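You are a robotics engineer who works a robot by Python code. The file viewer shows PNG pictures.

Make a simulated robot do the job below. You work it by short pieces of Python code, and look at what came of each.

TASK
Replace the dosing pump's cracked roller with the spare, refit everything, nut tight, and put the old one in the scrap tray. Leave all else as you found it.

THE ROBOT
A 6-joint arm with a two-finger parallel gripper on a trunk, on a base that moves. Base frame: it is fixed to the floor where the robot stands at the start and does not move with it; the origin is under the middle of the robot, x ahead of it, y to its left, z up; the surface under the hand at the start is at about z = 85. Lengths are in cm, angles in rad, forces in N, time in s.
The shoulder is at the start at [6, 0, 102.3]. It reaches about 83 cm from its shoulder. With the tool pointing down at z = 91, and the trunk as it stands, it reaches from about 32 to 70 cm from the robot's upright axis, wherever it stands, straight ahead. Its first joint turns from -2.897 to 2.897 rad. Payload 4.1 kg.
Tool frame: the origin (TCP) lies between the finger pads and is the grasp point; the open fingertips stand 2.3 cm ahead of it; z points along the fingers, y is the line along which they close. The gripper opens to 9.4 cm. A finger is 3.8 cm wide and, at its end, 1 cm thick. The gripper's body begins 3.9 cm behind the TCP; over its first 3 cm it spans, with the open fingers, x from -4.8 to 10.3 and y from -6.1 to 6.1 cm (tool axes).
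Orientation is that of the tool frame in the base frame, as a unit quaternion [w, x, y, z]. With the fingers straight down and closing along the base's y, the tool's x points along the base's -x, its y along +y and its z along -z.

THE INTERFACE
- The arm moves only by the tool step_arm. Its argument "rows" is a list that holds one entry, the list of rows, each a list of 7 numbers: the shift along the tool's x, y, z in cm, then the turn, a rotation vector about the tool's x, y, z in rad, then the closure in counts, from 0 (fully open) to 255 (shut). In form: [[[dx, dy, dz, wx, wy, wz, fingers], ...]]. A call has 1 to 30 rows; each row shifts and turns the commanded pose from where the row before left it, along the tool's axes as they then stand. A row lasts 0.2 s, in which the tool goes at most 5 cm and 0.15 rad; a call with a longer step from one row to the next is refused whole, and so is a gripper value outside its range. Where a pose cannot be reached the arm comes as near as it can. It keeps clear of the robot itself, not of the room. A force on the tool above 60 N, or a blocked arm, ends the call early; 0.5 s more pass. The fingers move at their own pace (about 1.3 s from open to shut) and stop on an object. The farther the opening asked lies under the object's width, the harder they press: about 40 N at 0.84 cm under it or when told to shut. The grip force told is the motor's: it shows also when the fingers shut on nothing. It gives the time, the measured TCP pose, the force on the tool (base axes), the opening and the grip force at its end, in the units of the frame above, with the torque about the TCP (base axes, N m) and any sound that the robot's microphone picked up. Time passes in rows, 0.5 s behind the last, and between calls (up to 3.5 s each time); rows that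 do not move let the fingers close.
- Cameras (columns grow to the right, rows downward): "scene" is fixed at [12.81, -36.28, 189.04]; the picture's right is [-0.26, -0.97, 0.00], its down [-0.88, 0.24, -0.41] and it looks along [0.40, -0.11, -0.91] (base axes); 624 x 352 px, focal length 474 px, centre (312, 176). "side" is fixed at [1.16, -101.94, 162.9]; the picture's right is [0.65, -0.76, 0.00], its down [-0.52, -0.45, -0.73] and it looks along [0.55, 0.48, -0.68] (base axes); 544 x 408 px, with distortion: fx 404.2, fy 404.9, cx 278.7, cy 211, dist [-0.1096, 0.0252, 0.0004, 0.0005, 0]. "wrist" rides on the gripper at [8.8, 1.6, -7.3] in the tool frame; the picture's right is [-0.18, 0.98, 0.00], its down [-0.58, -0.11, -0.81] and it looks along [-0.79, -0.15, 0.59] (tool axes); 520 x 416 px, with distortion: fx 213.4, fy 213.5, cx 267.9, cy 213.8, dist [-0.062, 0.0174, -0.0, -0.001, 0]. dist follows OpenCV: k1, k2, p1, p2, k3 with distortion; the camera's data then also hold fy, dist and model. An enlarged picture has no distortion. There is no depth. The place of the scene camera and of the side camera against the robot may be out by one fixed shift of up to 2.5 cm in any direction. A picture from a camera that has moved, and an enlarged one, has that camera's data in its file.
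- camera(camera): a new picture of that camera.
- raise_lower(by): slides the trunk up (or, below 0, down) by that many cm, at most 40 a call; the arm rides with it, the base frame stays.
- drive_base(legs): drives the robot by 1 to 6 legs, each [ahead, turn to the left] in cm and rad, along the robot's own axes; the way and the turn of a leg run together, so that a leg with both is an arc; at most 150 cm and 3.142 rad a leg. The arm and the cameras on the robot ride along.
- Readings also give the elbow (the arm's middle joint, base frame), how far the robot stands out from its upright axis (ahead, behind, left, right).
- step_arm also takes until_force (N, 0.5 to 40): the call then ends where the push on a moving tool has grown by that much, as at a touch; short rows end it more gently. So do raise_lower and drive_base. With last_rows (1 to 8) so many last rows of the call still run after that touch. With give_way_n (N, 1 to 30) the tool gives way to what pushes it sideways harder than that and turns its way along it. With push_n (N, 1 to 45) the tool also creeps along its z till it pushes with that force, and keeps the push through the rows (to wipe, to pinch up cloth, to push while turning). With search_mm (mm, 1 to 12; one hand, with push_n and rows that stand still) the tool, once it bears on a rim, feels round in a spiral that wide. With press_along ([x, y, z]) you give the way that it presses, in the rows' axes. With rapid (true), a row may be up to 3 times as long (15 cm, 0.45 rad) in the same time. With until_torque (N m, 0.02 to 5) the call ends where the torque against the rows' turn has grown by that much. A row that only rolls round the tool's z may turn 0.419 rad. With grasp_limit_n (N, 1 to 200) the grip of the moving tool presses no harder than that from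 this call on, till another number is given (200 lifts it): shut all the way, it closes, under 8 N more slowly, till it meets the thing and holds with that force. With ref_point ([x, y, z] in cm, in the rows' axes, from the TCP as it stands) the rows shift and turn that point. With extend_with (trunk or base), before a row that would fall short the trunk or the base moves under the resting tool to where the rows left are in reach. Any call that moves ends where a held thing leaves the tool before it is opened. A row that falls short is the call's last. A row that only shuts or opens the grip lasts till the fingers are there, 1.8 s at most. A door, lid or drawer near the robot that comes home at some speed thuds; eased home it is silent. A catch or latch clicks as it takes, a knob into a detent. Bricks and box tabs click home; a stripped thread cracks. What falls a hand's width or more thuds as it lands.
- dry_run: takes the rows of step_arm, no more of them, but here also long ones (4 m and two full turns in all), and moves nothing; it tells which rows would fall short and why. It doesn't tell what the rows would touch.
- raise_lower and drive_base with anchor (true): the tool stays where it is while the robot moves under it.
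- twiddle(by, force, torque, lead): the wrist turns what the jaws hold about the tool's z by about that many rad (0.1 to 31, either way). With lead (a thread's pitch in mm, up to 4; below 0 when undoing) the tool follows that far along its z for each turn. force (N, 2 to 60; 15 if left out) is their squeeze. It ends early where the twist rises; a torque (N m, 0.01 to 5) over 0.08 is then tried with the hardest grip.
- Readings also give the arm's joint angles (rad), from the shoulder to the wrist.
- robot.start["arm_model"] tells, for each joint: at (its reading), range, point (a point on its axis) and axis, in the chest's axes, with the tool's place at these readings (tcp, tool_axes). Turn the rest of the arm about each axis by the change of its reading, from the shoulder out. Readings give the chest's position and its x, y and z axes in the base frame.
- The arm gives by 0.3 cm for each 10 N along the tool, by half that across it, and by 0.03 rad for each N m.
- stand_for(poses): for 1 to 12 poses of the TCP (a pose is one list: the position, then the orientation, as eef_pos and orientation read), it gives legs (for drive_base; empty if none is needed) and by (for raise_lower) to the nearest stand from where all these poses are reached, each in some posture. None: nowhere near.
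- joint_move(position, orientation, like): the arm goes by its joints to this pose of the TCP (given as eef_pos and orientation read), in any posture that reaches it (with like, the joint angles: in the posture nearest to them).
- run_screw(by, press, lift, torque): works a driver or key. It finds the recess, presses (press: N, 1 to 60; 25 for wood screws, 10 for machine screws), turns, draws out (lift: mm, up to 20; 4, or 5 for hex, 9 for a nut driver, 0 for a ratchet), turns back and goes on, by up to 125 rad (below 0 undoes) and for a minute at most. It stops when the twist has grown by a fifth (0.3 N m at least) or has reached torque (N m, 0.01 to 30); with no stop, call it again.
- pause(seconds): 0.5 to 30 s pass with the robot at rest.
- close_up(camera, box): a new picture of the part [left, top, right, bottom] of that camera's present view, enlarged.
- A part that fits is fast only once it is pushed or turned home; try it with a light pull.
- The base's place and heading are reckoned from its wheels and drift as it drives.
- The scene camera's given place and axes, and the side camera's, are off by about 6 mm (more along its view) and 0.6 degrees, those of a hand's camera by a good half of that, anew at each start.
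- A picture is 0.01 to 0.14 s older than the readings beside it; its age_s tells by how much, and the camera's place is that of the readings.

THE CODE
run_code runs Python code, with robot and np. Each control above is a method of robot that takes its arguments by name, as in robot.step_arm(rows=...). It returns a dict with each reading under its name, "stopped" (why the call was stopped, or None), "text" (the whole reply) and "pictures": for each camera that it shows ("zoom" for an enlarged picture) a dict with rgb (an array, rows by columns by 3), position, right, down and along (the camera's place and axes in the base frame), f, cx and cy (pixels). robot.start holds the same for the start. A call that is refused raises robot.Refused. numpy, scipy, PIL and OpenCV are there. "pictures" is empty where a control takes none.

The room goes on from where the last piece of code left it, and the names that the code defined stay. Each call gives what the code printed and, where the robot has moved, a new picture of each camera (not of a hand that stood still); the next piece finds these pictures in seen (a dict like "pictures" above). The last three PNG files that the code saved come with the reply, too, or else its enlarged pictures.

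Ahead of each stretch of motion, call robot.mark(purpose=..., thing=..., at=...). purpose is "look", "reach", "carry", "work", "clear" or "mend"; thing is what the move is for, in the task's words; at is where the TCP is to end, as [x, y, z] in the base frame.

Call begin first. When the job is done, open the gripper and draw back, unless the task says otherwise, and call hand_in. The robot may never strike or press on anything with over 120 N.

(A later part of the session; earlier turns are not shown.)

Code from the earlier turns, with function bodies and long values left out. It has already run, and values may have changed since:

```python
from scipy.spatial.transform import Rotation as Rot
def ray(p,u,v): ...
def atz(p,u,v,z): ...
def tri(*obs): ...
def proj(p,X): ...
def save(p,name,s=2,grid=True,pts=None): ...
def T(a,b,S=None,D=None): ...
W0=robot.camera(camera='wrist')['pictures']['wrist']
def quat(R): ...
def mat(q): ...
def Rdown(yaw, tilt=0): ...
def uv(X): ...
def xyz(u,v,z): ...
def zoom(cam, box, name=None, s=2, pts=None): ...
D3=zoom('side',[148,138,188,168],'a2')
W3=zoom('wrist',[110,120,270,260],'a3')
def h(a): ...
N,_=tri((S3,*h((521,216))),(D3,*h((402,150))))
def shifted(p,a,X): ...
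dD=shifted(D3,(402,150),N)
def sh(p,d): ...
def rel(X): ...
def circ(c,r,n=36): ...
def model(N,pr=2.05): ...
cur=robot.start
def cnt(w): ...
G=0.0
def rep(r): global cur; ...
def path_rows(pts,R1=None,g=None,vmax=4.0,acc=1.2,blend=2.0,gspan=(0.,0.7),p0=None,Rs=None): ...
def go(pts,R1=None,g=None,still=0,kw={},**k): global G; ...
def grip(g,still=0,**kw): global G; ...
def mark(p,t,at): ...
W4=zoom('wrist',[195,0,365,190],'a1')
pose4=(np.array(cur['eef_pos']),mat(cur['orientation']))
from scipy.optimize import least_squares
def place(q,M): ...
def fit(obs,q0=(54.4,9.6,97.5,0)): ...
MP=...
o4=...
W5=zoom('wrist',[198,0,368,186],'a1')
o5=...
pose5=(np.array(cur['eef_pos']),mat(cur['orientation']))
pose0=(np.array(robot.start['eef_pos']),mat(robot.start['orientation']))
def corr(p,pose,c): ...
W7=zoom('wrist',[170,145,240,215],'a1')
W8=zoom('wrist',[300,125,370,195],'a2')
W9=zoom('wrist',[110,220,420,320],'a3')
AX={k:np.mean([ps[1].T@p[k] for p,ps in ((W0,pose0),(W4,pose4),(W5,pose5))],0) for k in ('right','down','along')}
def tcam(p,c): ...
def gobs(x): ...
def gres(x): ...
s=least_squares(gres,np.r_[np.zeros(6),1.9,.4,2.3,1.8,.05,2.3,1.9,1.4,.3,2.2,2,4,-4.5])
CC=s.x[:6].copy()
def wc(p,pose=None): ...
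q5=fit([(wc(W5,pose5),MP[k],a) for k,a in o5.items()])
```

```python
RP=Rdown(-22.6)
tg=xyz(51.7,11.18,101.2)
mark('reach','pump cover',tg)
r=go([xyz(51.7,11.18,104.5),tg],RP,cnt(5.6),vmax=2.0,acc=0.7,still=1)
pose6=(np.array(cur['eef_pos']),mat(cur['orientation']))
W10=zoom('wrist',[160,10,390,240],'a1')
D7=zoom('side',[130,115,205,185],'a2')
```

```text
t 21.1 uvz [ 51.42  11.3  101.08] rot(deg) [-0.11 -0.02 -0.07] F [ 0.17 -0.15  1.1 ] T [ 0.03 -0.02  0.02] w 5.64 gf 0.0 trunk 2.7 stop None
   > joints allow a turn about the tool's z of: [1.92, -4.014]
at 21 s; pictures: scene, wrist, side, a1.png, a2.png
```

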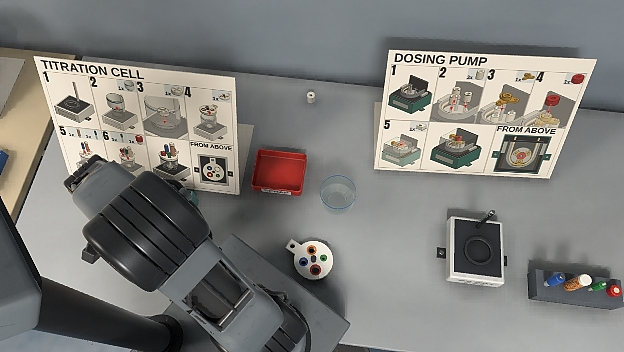

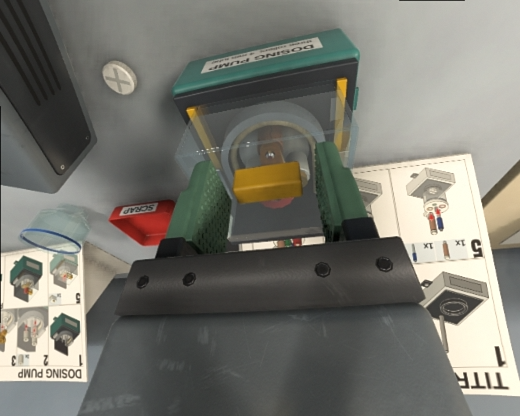

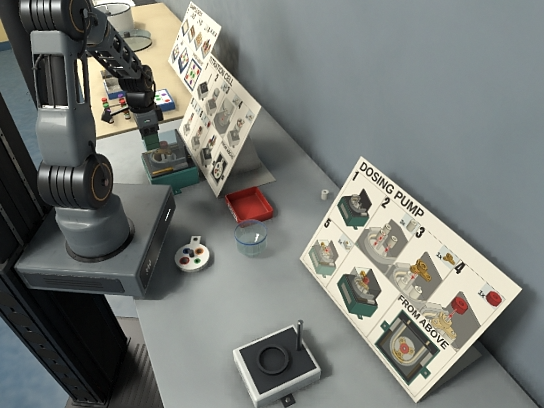

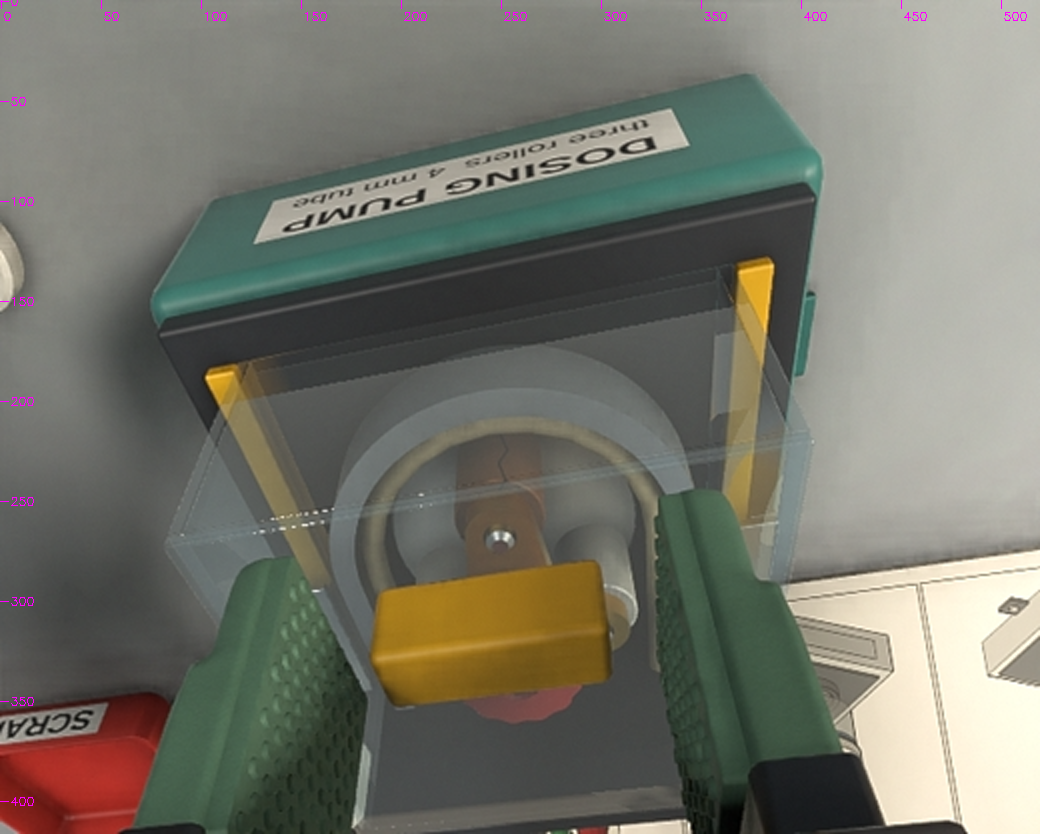

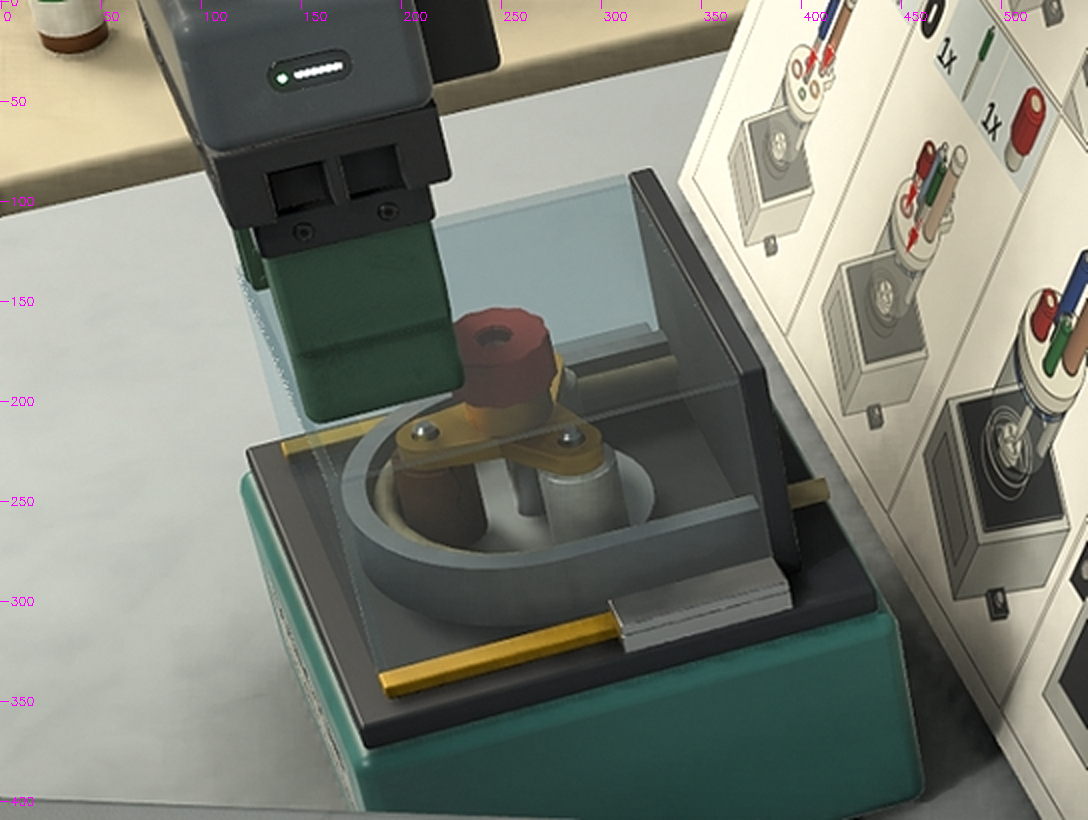

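```python
np.set_printoptions(suppress=True,precision=3)
o6={'pinF':(500,542),'plR':(161,334),'plL':(816,198),'rlR':(206,376),'rlL':(774,262),'gR':(331,586),'gL':(727,527)}
q6=fit([(wc(W10,pose6),MP[k],a) for k,a in o6.items()])
def campose(p):
    M=np.array([p[k] for k in AX]).T; Mt=np.array([AX[k] for k in AX]).T
    u_,_,vt=np.linalg.svd(M@Mt.T); R=u_@vt
    return (np.array(p['position'])-R@np.array([8.8,1.6,-7.3]),R)
AM=robot.start['arm_model']
def fk(r):
    p=np.array(AM['tcp'],float); R=np.array(AM['tool_axes']).T
    for i in range(6,-1,-1):
        d=Rot.from_rotvec(np.array(AM['axis'][i])*(r['joint angles'][i]-AM['at'][i])).as_matrix(); c=np.array(AM['point'][i]); p=c+d@(p-c); R=d@R
    C=np.array(r['chest axes']).T
    return np.array(r['chest position'])+C@p, C@R
print('fk',uv(fk(cur)[0]),cur['chest position'],cur['chest axes'],cur['robot x, y, heading'])
for p,ps,o in ((W4,pose4,o4),(W5,pose5,o5),(W10,pose6,o6)):
    print(uv(ps[0]),uv(campose(p)[0])); fit([(wc(p,campose(p)),MP[k],a) for k,a in o.items()])
for a,b in [((439,503),(372,660)),((657,463),(610,628)),((657,528),(612,680)),((451,565),(393,709)),((437,457),(377,590)),((645,416),(598,559))]:
    X,r=tri((wc(W5,campose(W5)),*h(a)),(wc(W10,campose(W10)),*h(b)));print(uv(X)-uv(campose(W10)[0]),r)
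```

```text
fit [54.51 11.31 97.76 -0.3 ] res [ 0.6 -1.1  0.1 -0.2 -0.9 -1.   0.1  1.5  1.4  1.8 -2.  -0.4  0.3 -0.9]
fk [ 51.47  11.46 101.03] [19.05, -24.53, 113.19] [[0.615, -0.7885, 0.0001], [0.7885, 0.615, -0.0003], [0.0002, 0.0002, 1.0]] [19.18, -24.7, -0.903]
[ 51.6    9.8  109.02] [ 51.69   9.84 109.08]
fit [55.04 11.24 98.05 -0.62] res [-0.  -0.2  0.1 -1.6  0.4  0.9  0.6  0.5 -0.8 -0.6  0.1 -0.2 -1.2  2.2
  1.   1.3  0.5 -2.3 -0.6 -0.5]
[ 52.     9.31 108.98] [ 52.17   9.44 109.01]
fit [54.88 11.28 97.96 -0.29] res [-0.4  0.4  0.  -1.5  0.1  0.7 -0.6  0.5 -0.1 -0.9 -0.6 -0.8 -1.1  2.3
  1.5  1.3  1.  -2.1  0.3 -0.1]
[ 51.42  11.3  101.08] [ 51.57  11.45 101.16]
fit [54.67 11.47 97.84 -0.17] res [ 0.6 -1.1  0.  -0.2 -0.9 -1.   0.1  1.5  1.4  1.8 -2.  -0.5  0.3 -0.9]
[-0.04 -2.11 -1.45] [0.02, 0.02]
[ 0.1   1.95 -1.62] [0.05, 0.05]
[ 1.21  1.91 -1.41] [0.04, 0.04]
[ 1.11 -2.09 -1.27] [0.0, 0.0]
[-0.07 -2.17 -3.21] [0.03, 0.03]
[-0.01  1.92 -3.26] [0.03, 0.03]
at 21 s; pictures: none, as the robot has not moved
```

```python
NQ=np.array([54.7,11.25,97.85,-0.3])
def PW(*m): return place(NQ,m)[0]
def PR(X):
    d=np.array(X)-PW(0,0,0); return np.array([d@(PW(1,0,0)-PW(0,0,0)),d@(PW(0,1,0)-PW(0,0,0)),d[2]]).round(2)
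EST=PW(-3.10,-0.03,3.32)
def mv(pts,g=None,still=0,kw={},**k):
    global G,EST
    pts=[PW(*p) for p in pts]
    rows=path_rows(pts,RP,g,p0=EST,Rs=RP,**k); rows+=[[0,0,0,0,0,0,rows[-1][6]]]*still
    assert len(rows)<=30,len(rows)
    r=robot.step_arm(rows=[rows],**kw); G=rows[-1][6]; rep(r)
    EST=pts[-1] if r['stopped'] is None else np.array(r['eef_pos'])
    print('   est',PR(EST),'read',PR(r['eef_pos'])); return r
mark('reach','pump cover',EST)
r=grip(255,still=2,grasp_limit_n=30)
if 3.5<r['gripper_width']<4.3:
    mark('work','pump cover',PW(-8.3,-.03,3.34))
    r=mv([(-8.3,-.03,3.34)],vmax=.5,acc=.25,kw=dict(until_force=18))
W11=zoom('wrist',[150,0,400,240],'a1')
D8=zoom('side',[120,115,205,190],'a2')
```

```text
t 22.7 uvz [ 51.44  11.28 101.08] rot(deg) [-0.09 -0.13 -0.54] F [ 0.13 -0.05  0.1 ] T [0.04 0.03 0.  ] w 3.94 gf 26.1 trunk 2.7 stop None
   > mean force: [0.01, 0.04, -0.05]
   > joints allow a turn about the tool's z of: [1.92, -4.014]
t 25.5 uvz [ 46.37  11.28 101.03] rot(deg) [-0.07 -0.25 -0.43] F [ 0.12 -0.82  0.6 ] T [ 0.1  -0.01 -0.05] w 3.94 gf 26.0 trunk 2.7 stop None
   > joints allow a turn about the tool's z of: [1.745, -4.014]
   est [-8.3  -0.03  3.34] read [-8.33 -0.02  3.18]
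at 26 s; pictures: scene, wrist, side, a1.png, a2.png
```

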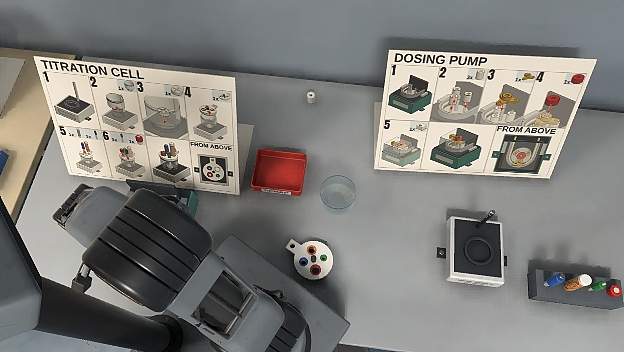

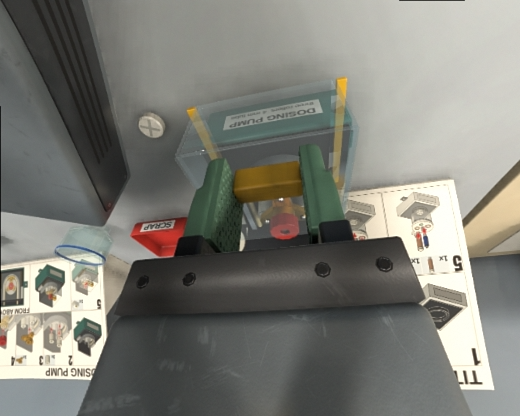

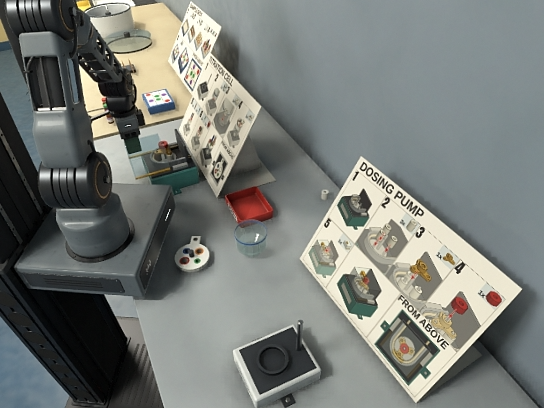

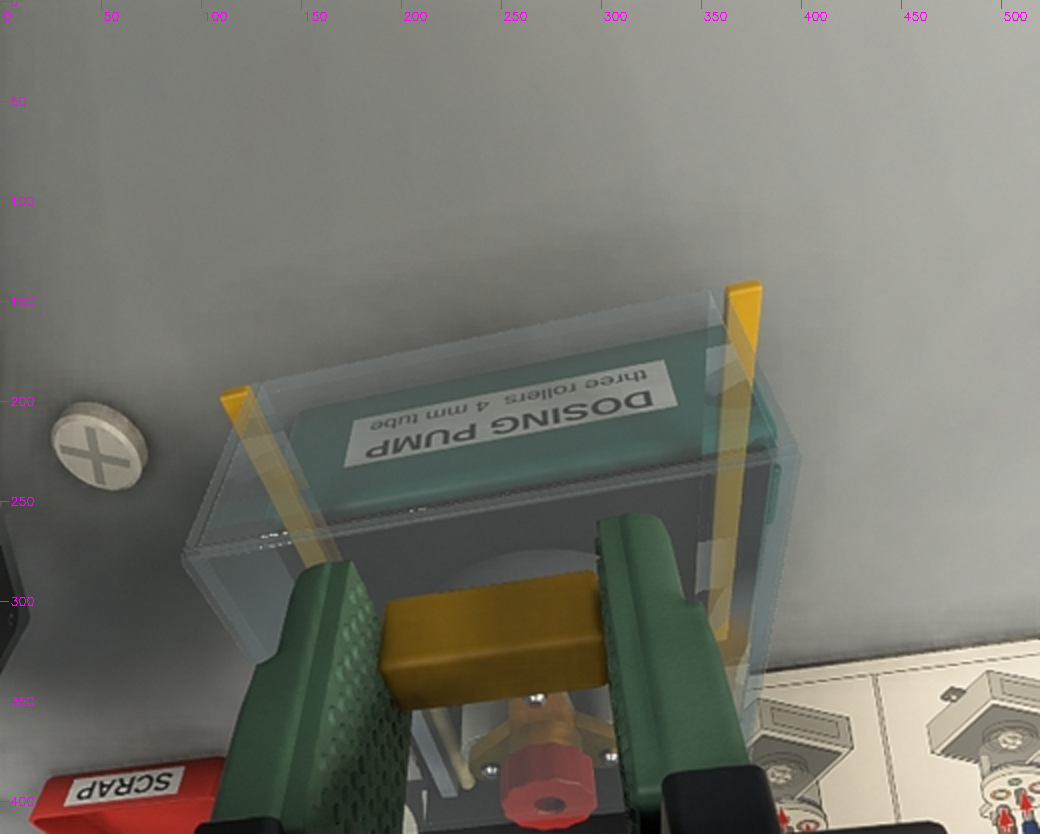

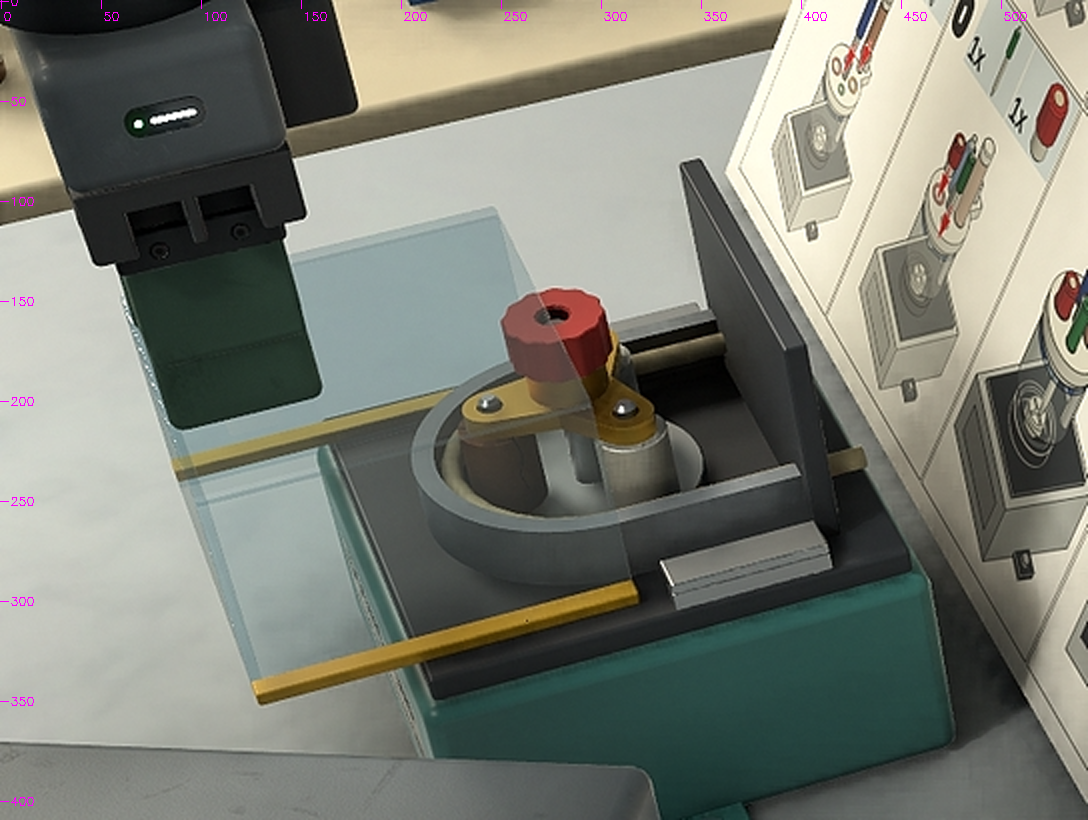

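```python
W11b=zoom('wrist',[235,170,335,250]); D8b=zoom('side',[160,150,200,180]); cover_out=dict(cur)
mark('carry','pump cover',PW(-8.3,20,-3.8))
r=mv([(-8.6,-.03,10.3),(-8.3,20,10.3),(-8.3,20,-2.7)],vmax=3.5,acc=.9,blend=3.0)
r=mv([(-8.3,20,-4.4)],vmax=.15,acc=.15,kw=dict(until_force=3))
W12=zoom('wrist',[150,0,400,240],'a1')
```

```text
t 28.8 uvz [46.51 31.27 95.13] rot(deg) [-0.09 -0.13 -0.43] F [-0.89  0.07 -1.2 ] T [-0.   -0.02  0.02] w 3.94 gf 26.2 trunk 2.7 stop None
   > joints allow a turn about the tool's z of: [1.571, -4.189]
   est [-8.3 20.  -2.7] read [-8.29 19.98 -2.72]
t 31.3 uvz [46.55 31.42 94.11] rot(deg) [-0.09 -0.13 -0.43] F [0.16 0.93 0.7 ] T [ 0.12 -0.06  0.05] w 3.94 gf 26.5 trunk 2.7 stop stopped in row 10: the force on the tool changed by as much as was asked; the commanded pose now lies on the row's line, as far along as the tool got
   > joints allow a turn about the tool's z of: [1.571, -4.189]
   > stopped in row 10: the force on the tool changed by as much as was asked; the commanded pose now lies on the row's line, as far along as the tool got
   est [-8.26 20.13 -3.74] read [-8.26 20.13 -3.74]
at 31 s; pictures: scene, wrist, side, a1.png
```

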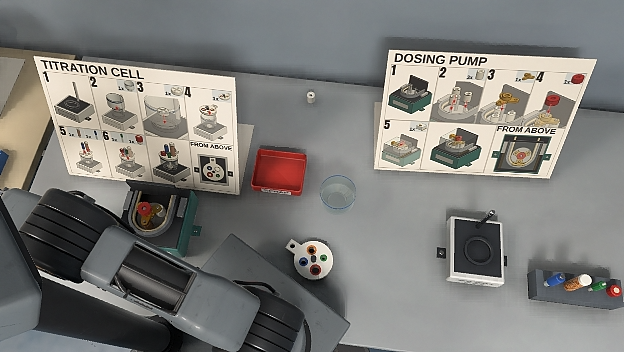

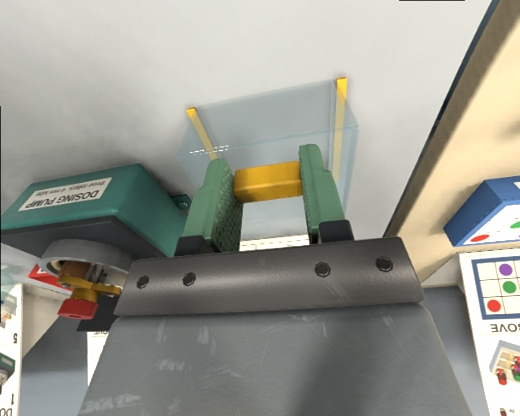

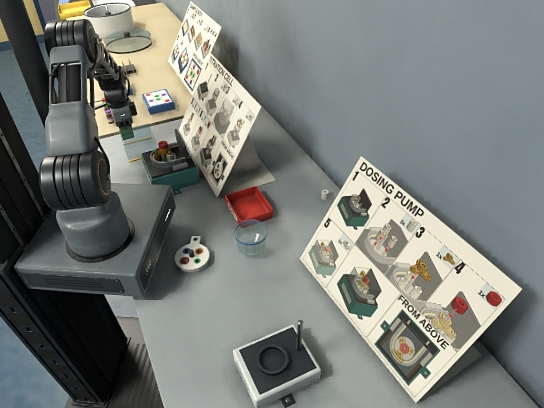

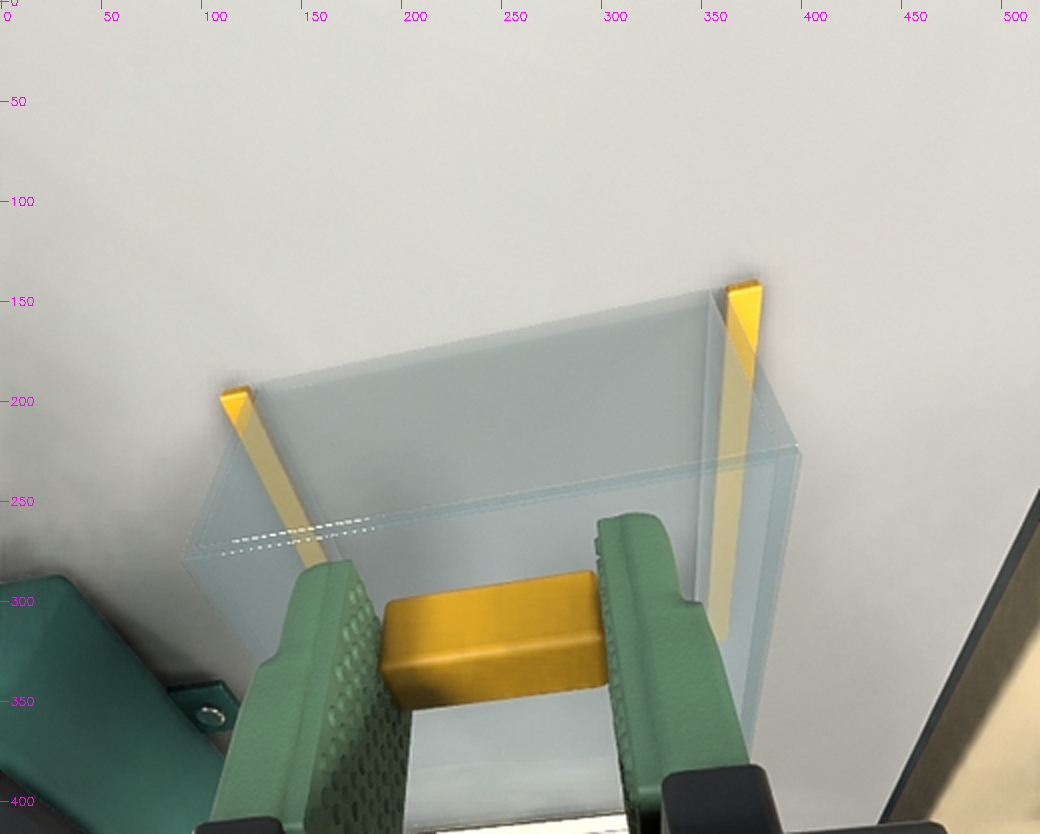

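```python
EST=PW(-8.3,20,-3.7); cover_park=dict(cur)
mark('clear','pump cover',PW(-8.3,20,1))
r=grip(cnt(5.6))
mark('reach','pump nut',PW(0,0,3.6))
r=mv([(-8.3,20,5.5),(0,0,5.5),(0,0,3.6)],g=cnt(4.2),gspan=(.2,.8),blend=5,still=1)
W13=zoom('wrist',[170,40,380,230],'a1')
W14=zoom('wrist',[230,125,320,200],'a2')
D9=zoom('side',[140,122,195,172],'a3')
```

```text
t 32.3 uvz [46.4  31.29 94.17] rot(deg) [-0.09 -0.13 -0.43] F [ 0.29  0.34 -0.1 ] T [0.02 0.01 0.  ] w 5.64 gf 0.0 trunk 2.7 stop None
   > mean force: [0.4, -0.04, 0.29]
   > joints allow a turn about the tool's z of: [1.571, -4.189]
t 34.7 uvz [ 54.79  11.08 101.4 ] rot(deg) [-0.07 -0.25 -0.43] F [ 0.19  0.08 -0.4 ] T [ 0.02 -0.    0.  ] w 4.31 gf 0.0 trunk 2.7 stop None
   > joints allow a turn about the tool's z of: [2.094, -3.84]
   est [0.  0.  3.6] read [ 0.09 -0.17  3.55]
at 35 s; pictures: scene, wrist, side, a1.png, a2.png, a3.png
```

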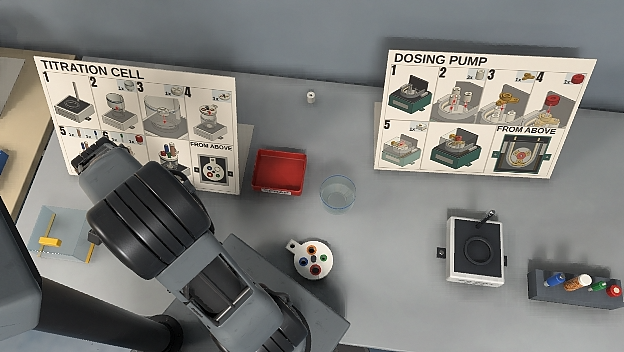

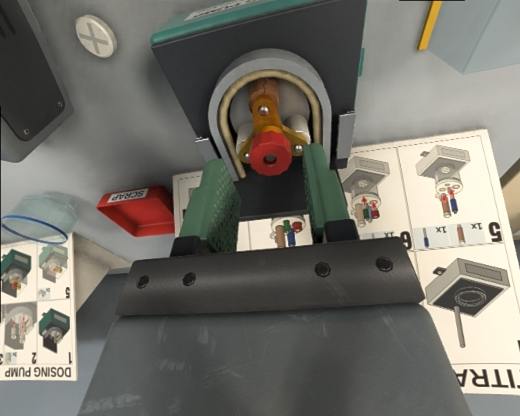

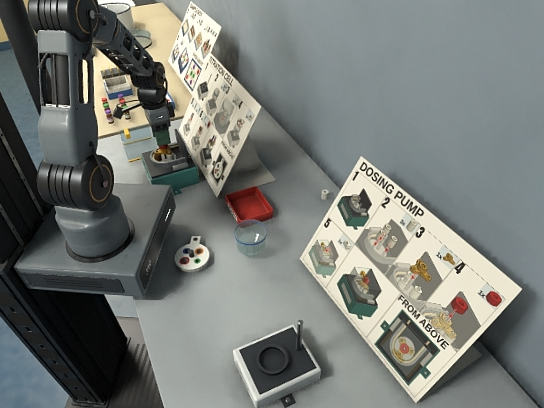

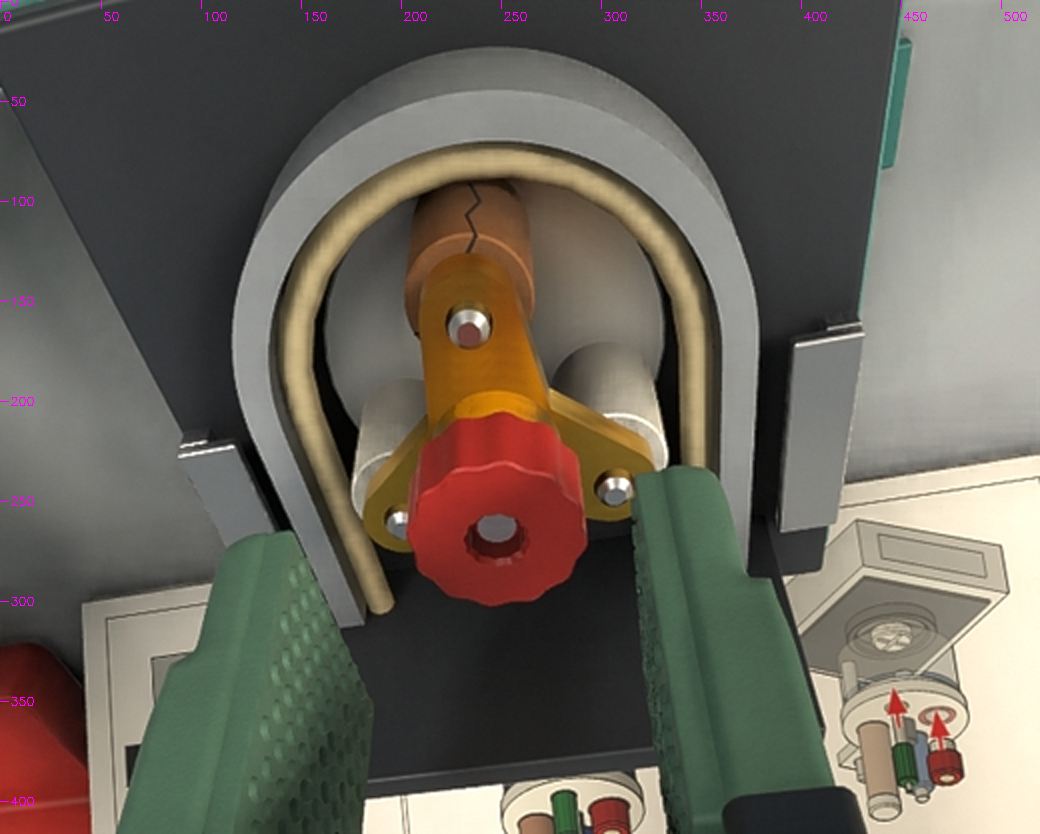

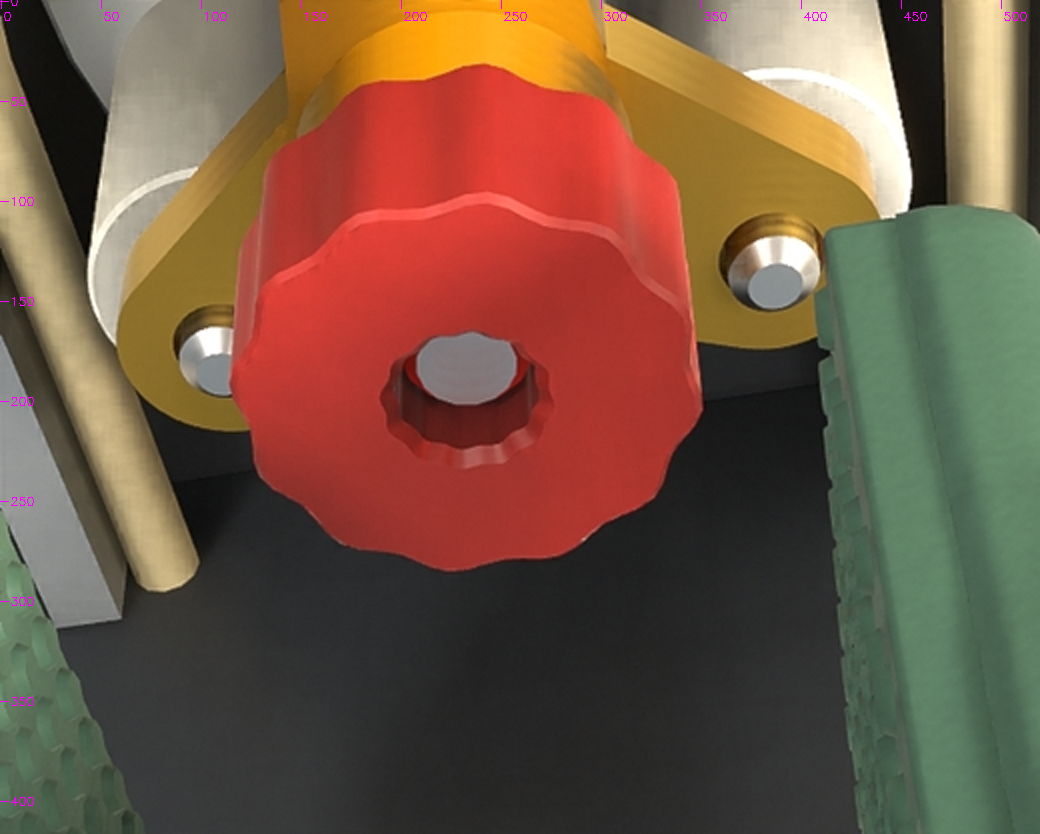

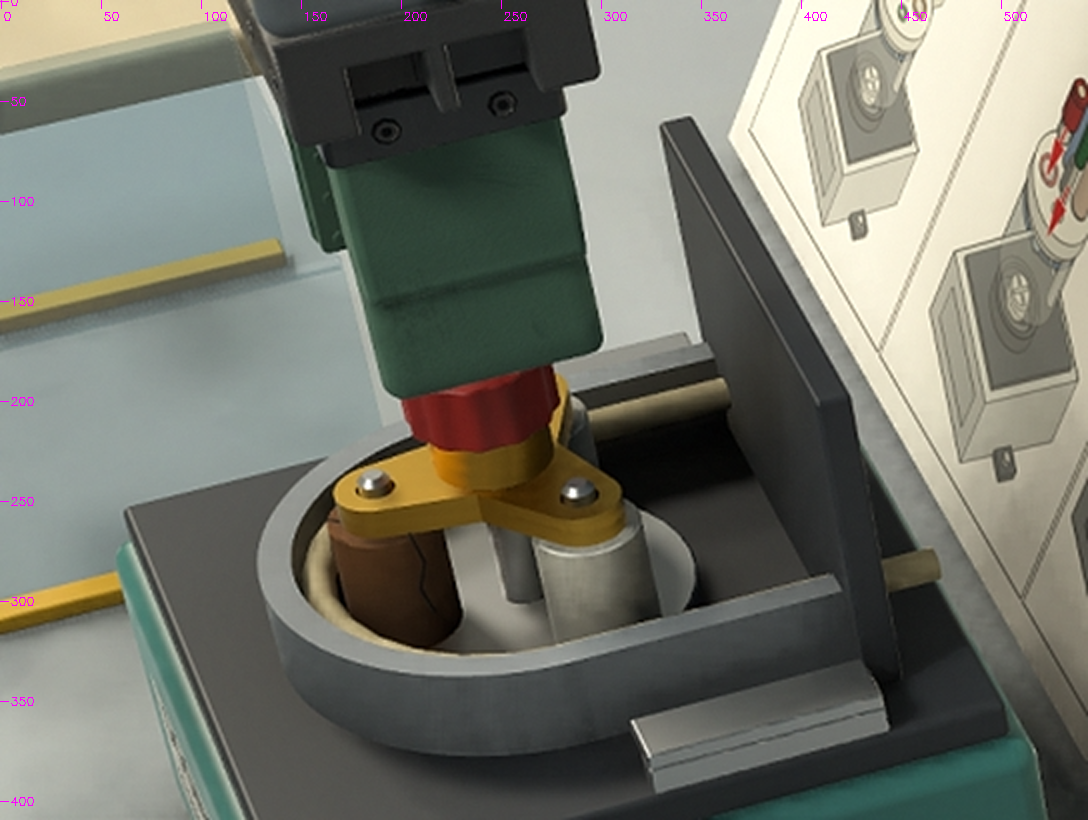

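```python
def locate(obs,R=None,x0=None,show=True):
    R=RP if R is None else R
    f=lambda x: np.concatenate([(proj(wc(p,(PW(*x),R)),PW(*m))[0]-np.array(h(a)))/p['f']*1000 for p,m,a in obs])
    s=least_squares(f,PR(EST) if x0 is None else x0)
    if show: print('TCP rel',s.x.round(3),'res mrad',s.fun.round(1))
    return s.x
x=locate([(W14,MP['nut'],(467,399)),(W14,MP['shaft'],(466,367)),(W14,MP['pinL'],(775,287)),(W14,MP['pinR'],(221,374)),(W13,MP['pinF'],(469,334)),(W13,MP['gR'],(235,444)),(W13,MP['gL'],(794,341))])
# side camera, tied to the pump at the nut's top
o,d=ray(D3,*h((402,150))); dSide=dD+(PW(0,0,0)-N)
def sidept(p,a,v):
    o,d=ray(sh(p,dSide),*h(a)); n=PW(0,1,0)-PW(0,0,0); return PR(o+d*((PW(0,v,0)-o)@n)/(d@n))
print('screws',sidept(D9,(386,131),x[1]-2.15-1.35),sidept(D9,(503,104),x[1]-2.15-1.35))
print('tips',sidept(D9,(392,400),x[1]-2.15-.9),sidept(D9,(604,348),x[1]-2.15-.9))
print('pinF',sidept(D9,(373,477),0),'pinR',sidept(D9,(578,485),-1.9))
wq=wc(W14,(PW(*x),RP))
for a in [(232,385),(702,405),(478,200),(450,570)]: print('nut rim',PR(atz(wq,*h(a),NQ[2])))
```

```text
TCP rel [ 0.168 -0.208  3.465] res mrad [-0.   1.4  0.2 -1.6  1.8 -1.5 -1.  -0.6 -0.2 -3.1 -0.1  1.5 -0.6  5. ]
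screws [-1.   -3.71  6.88] [ 1.   -3.71  6.86]
tips [-1.91 -3.26  1.47] [ 1.86 -3.26  1.44]
pinF [-2.18 -0.   -2.07] pinR [ 1.09 -1.9  -2.08]
nut rim [-0.38 -1.31  0.  ]
nut rim [0.28 1.34 0.  ]
nut rim [-1.33  0.3   0.  ]
nut rim [ 1.28 -0.34  0.  ]
at 35 s; pictures: none, as the robot has not moved
```

```python
EST=PW(0.03,-0.13,3.63)
mark('reach','pump nut',PW(0,0,1.3))
r=mv([(0,0,1.3)],g=cnt(3.7),vmax=1,acc=.4,still=1)
W15=zoom('wrist',[170,60,380,250],'a1')
W16=zoom('wrist',[220,115,320,215],'a2')
D10=zoom('side',[140,122,195,172],'a3')
```

```text
t 36.0 uvz [54.6  11.41 98.94] rot(deg) [-0.07 -0.25 -0.43] F [ 0.4   1.14 -0.3 ] T [ 0.02 -0.02 -0.01] w 3.86 gf 0.0 trunk 2.7 stop None
   > joints allow a turn about the tool's z of: [2.094, -3.84]
   est [0.  0.  1.3] read [-0.1   0.16  1.09]
at 36 s; pictures: scene, wrist, side, a1.png, a2.png, a3.png
```

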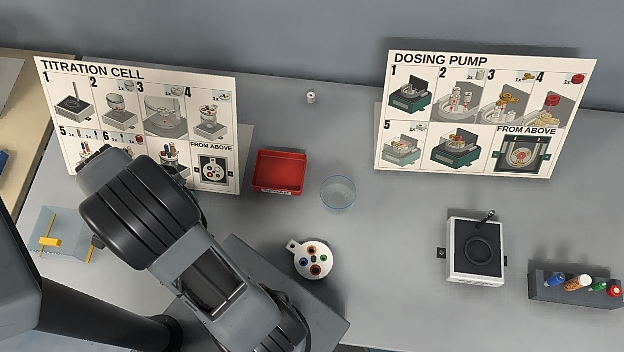

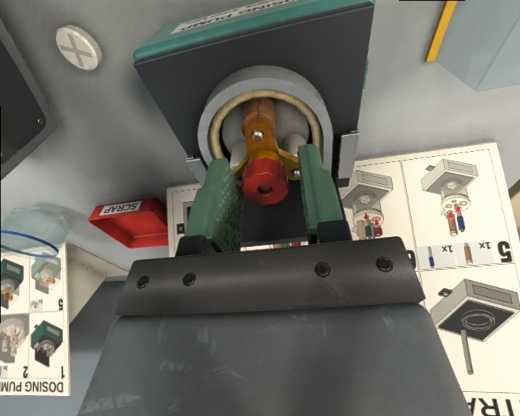

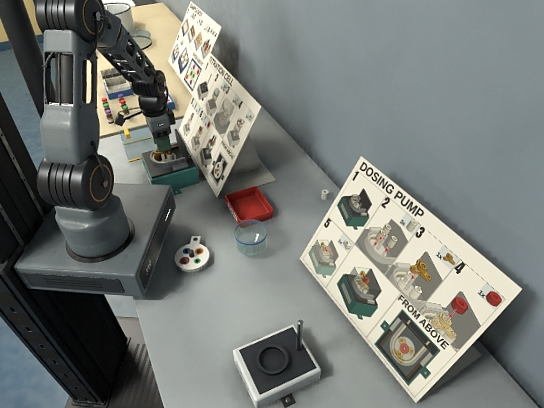

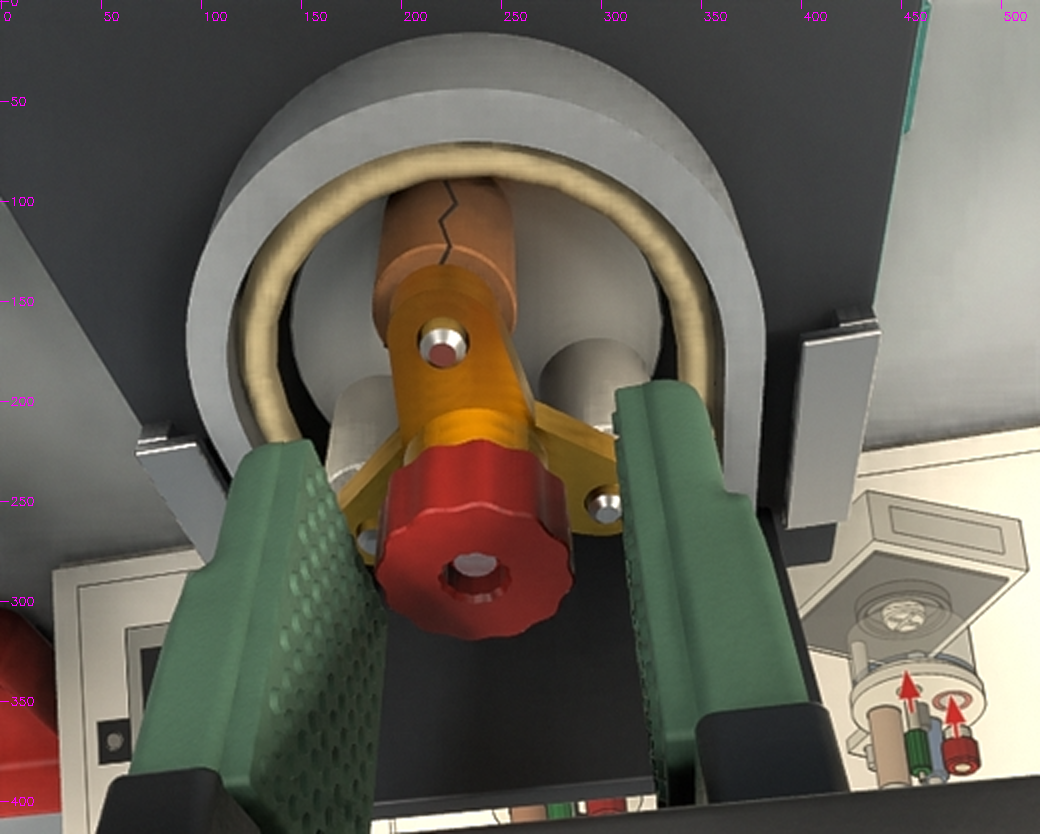

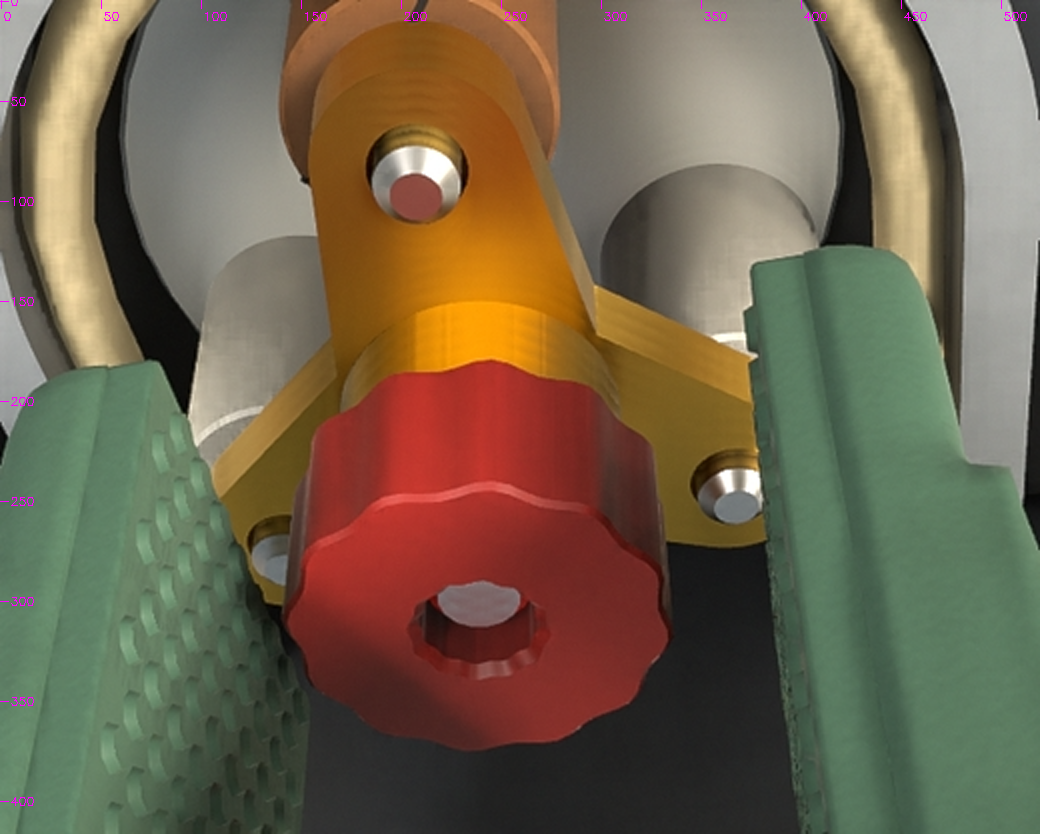

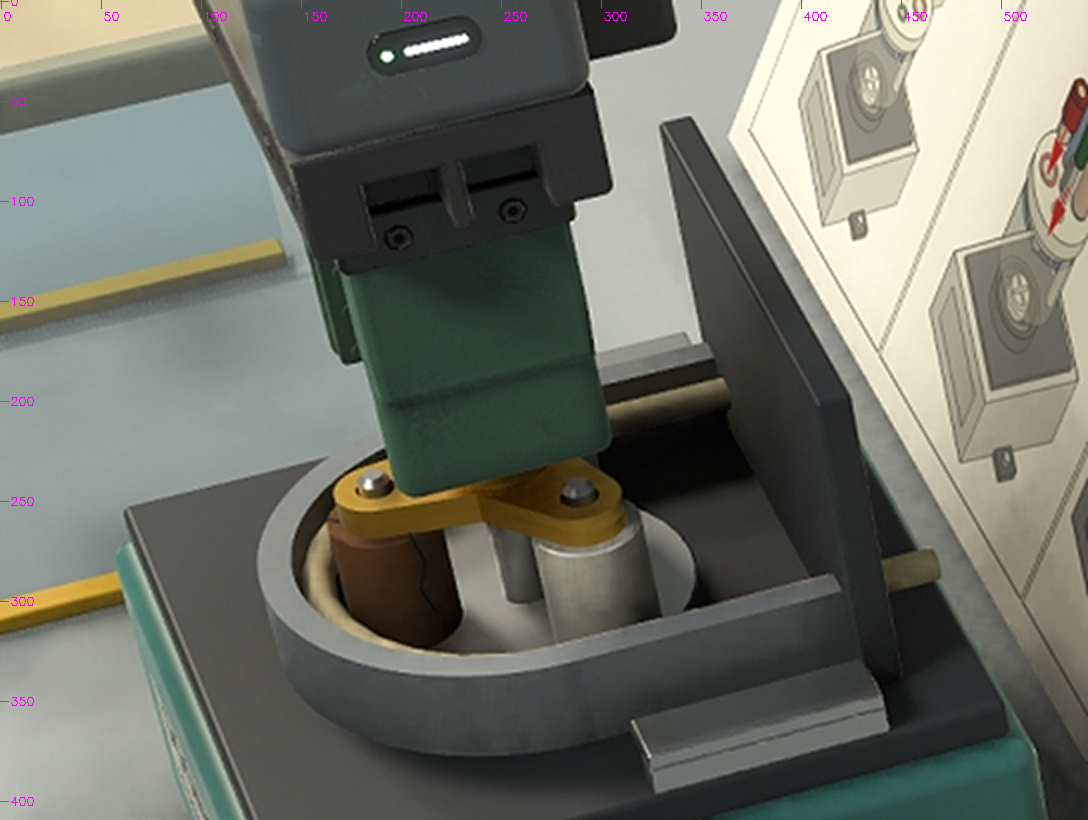

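```python
def locate2(obs,side=None,w=None,R=None,show=True):
    R=RP if R is None else R; w=cur['gripper_width'] if w is None else w
    def f(x):
        r=[(proj(wc(p,(PW(*x),R)),PW(*m))[0]-np.array(h(a)))/p['f']*1000/2.0 for p,m,a in obs]
        if side:
            p,a,b=side
            for sx,px in ((1,a),(-1,b)):
                e=(proj(sh(p,dSide),PW(*x)+R@np.array([sx,-(w/2+1.35),-3.24]))[0]-np.array(h(px)))/p['f']*115
                r.append(e/np.array([.03,.08]))
        return np.concatenate(r)
    s=least_squares(f,PR(EST))
    if show: print('TCP rel',s.x.round(3),'res',s.fun.round(1))
    return s.x
ob=[(W16,MP['nut'],(479,627)),(W16,MP['pinL'],(736,507)),(W16,MP['pinF'],(416,197)),(W15,MP['gR'],(199,442)),(W15,MP['gL'],(805,341))]
x=locate(ob); x=locate2(ob,(D10,(398,238),(512,211)))
print(sidept(D10,(398,238),x[1]-1.93-1.35),sidept(D10,(512,211),x[1]-1.93-1.35))
```

```text
TCP rel [0.001 0.144 1.118] res mrad [ 0.9  2.7  2.2 -1.8  0.6 -4.5 -1.   1.3 -3.2  3.1]
TCP rel [-0.119  0.162  1.255] res [ 0.7  0.6  0.4 -1.1  0.9 -1.2  1.3  0.9 -3.5  2.5  1.  -0.3  1.3 -0.5]
[-1.15 -3.12  4.48] [ 0.84 -3.12  4.46]
at 36 s; pictures: none, as the robot has not moved
```

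```python
EST=PW(-0.10,0.14,1.27)
mark('reach','pump nut',PW(0,0,1.3))
r=mv([(0,0,1.3)],g=cnt(3.2))
r=grip(255,still=3,grasp_limit_n=25)
W17=zoom('wrist',[220,115,320,215],'a1')
D11=zoom('side',[140,122,195,172],'a2')
```

```text
t 36.6 uvz [54.64 11.27 98.9 ] rot(deg) [-0.07 -0.25 -0.43] F [ 0.34 -0.29  0.3 ] T [0.   0.02 0.03] w 3.21 gf 0.0 trunk 2.7 stop None
   > joints allow a turn about the tool's z of: [2.094, -3.84]
   est [0.  0.  1.3] read [-0.06  0.02  1.05]
t 38.0 uvz [54.76 11.23 99.03] rot(deg) [-0.2  -0.16 -0.43] F [ 0.33 -3.43  0.4 ] T [-0.16 -0.04 -0.01] w 2.71 gf 22.9 trunk 2.7 stop None
   > mean force: [-0.55, -2.4, 0.18]
   > joints allow a turn about the tool's z of: [2.094, -3.84]
at 38 s; pictures: scene, wrist, side, a1.png, a2.png
```

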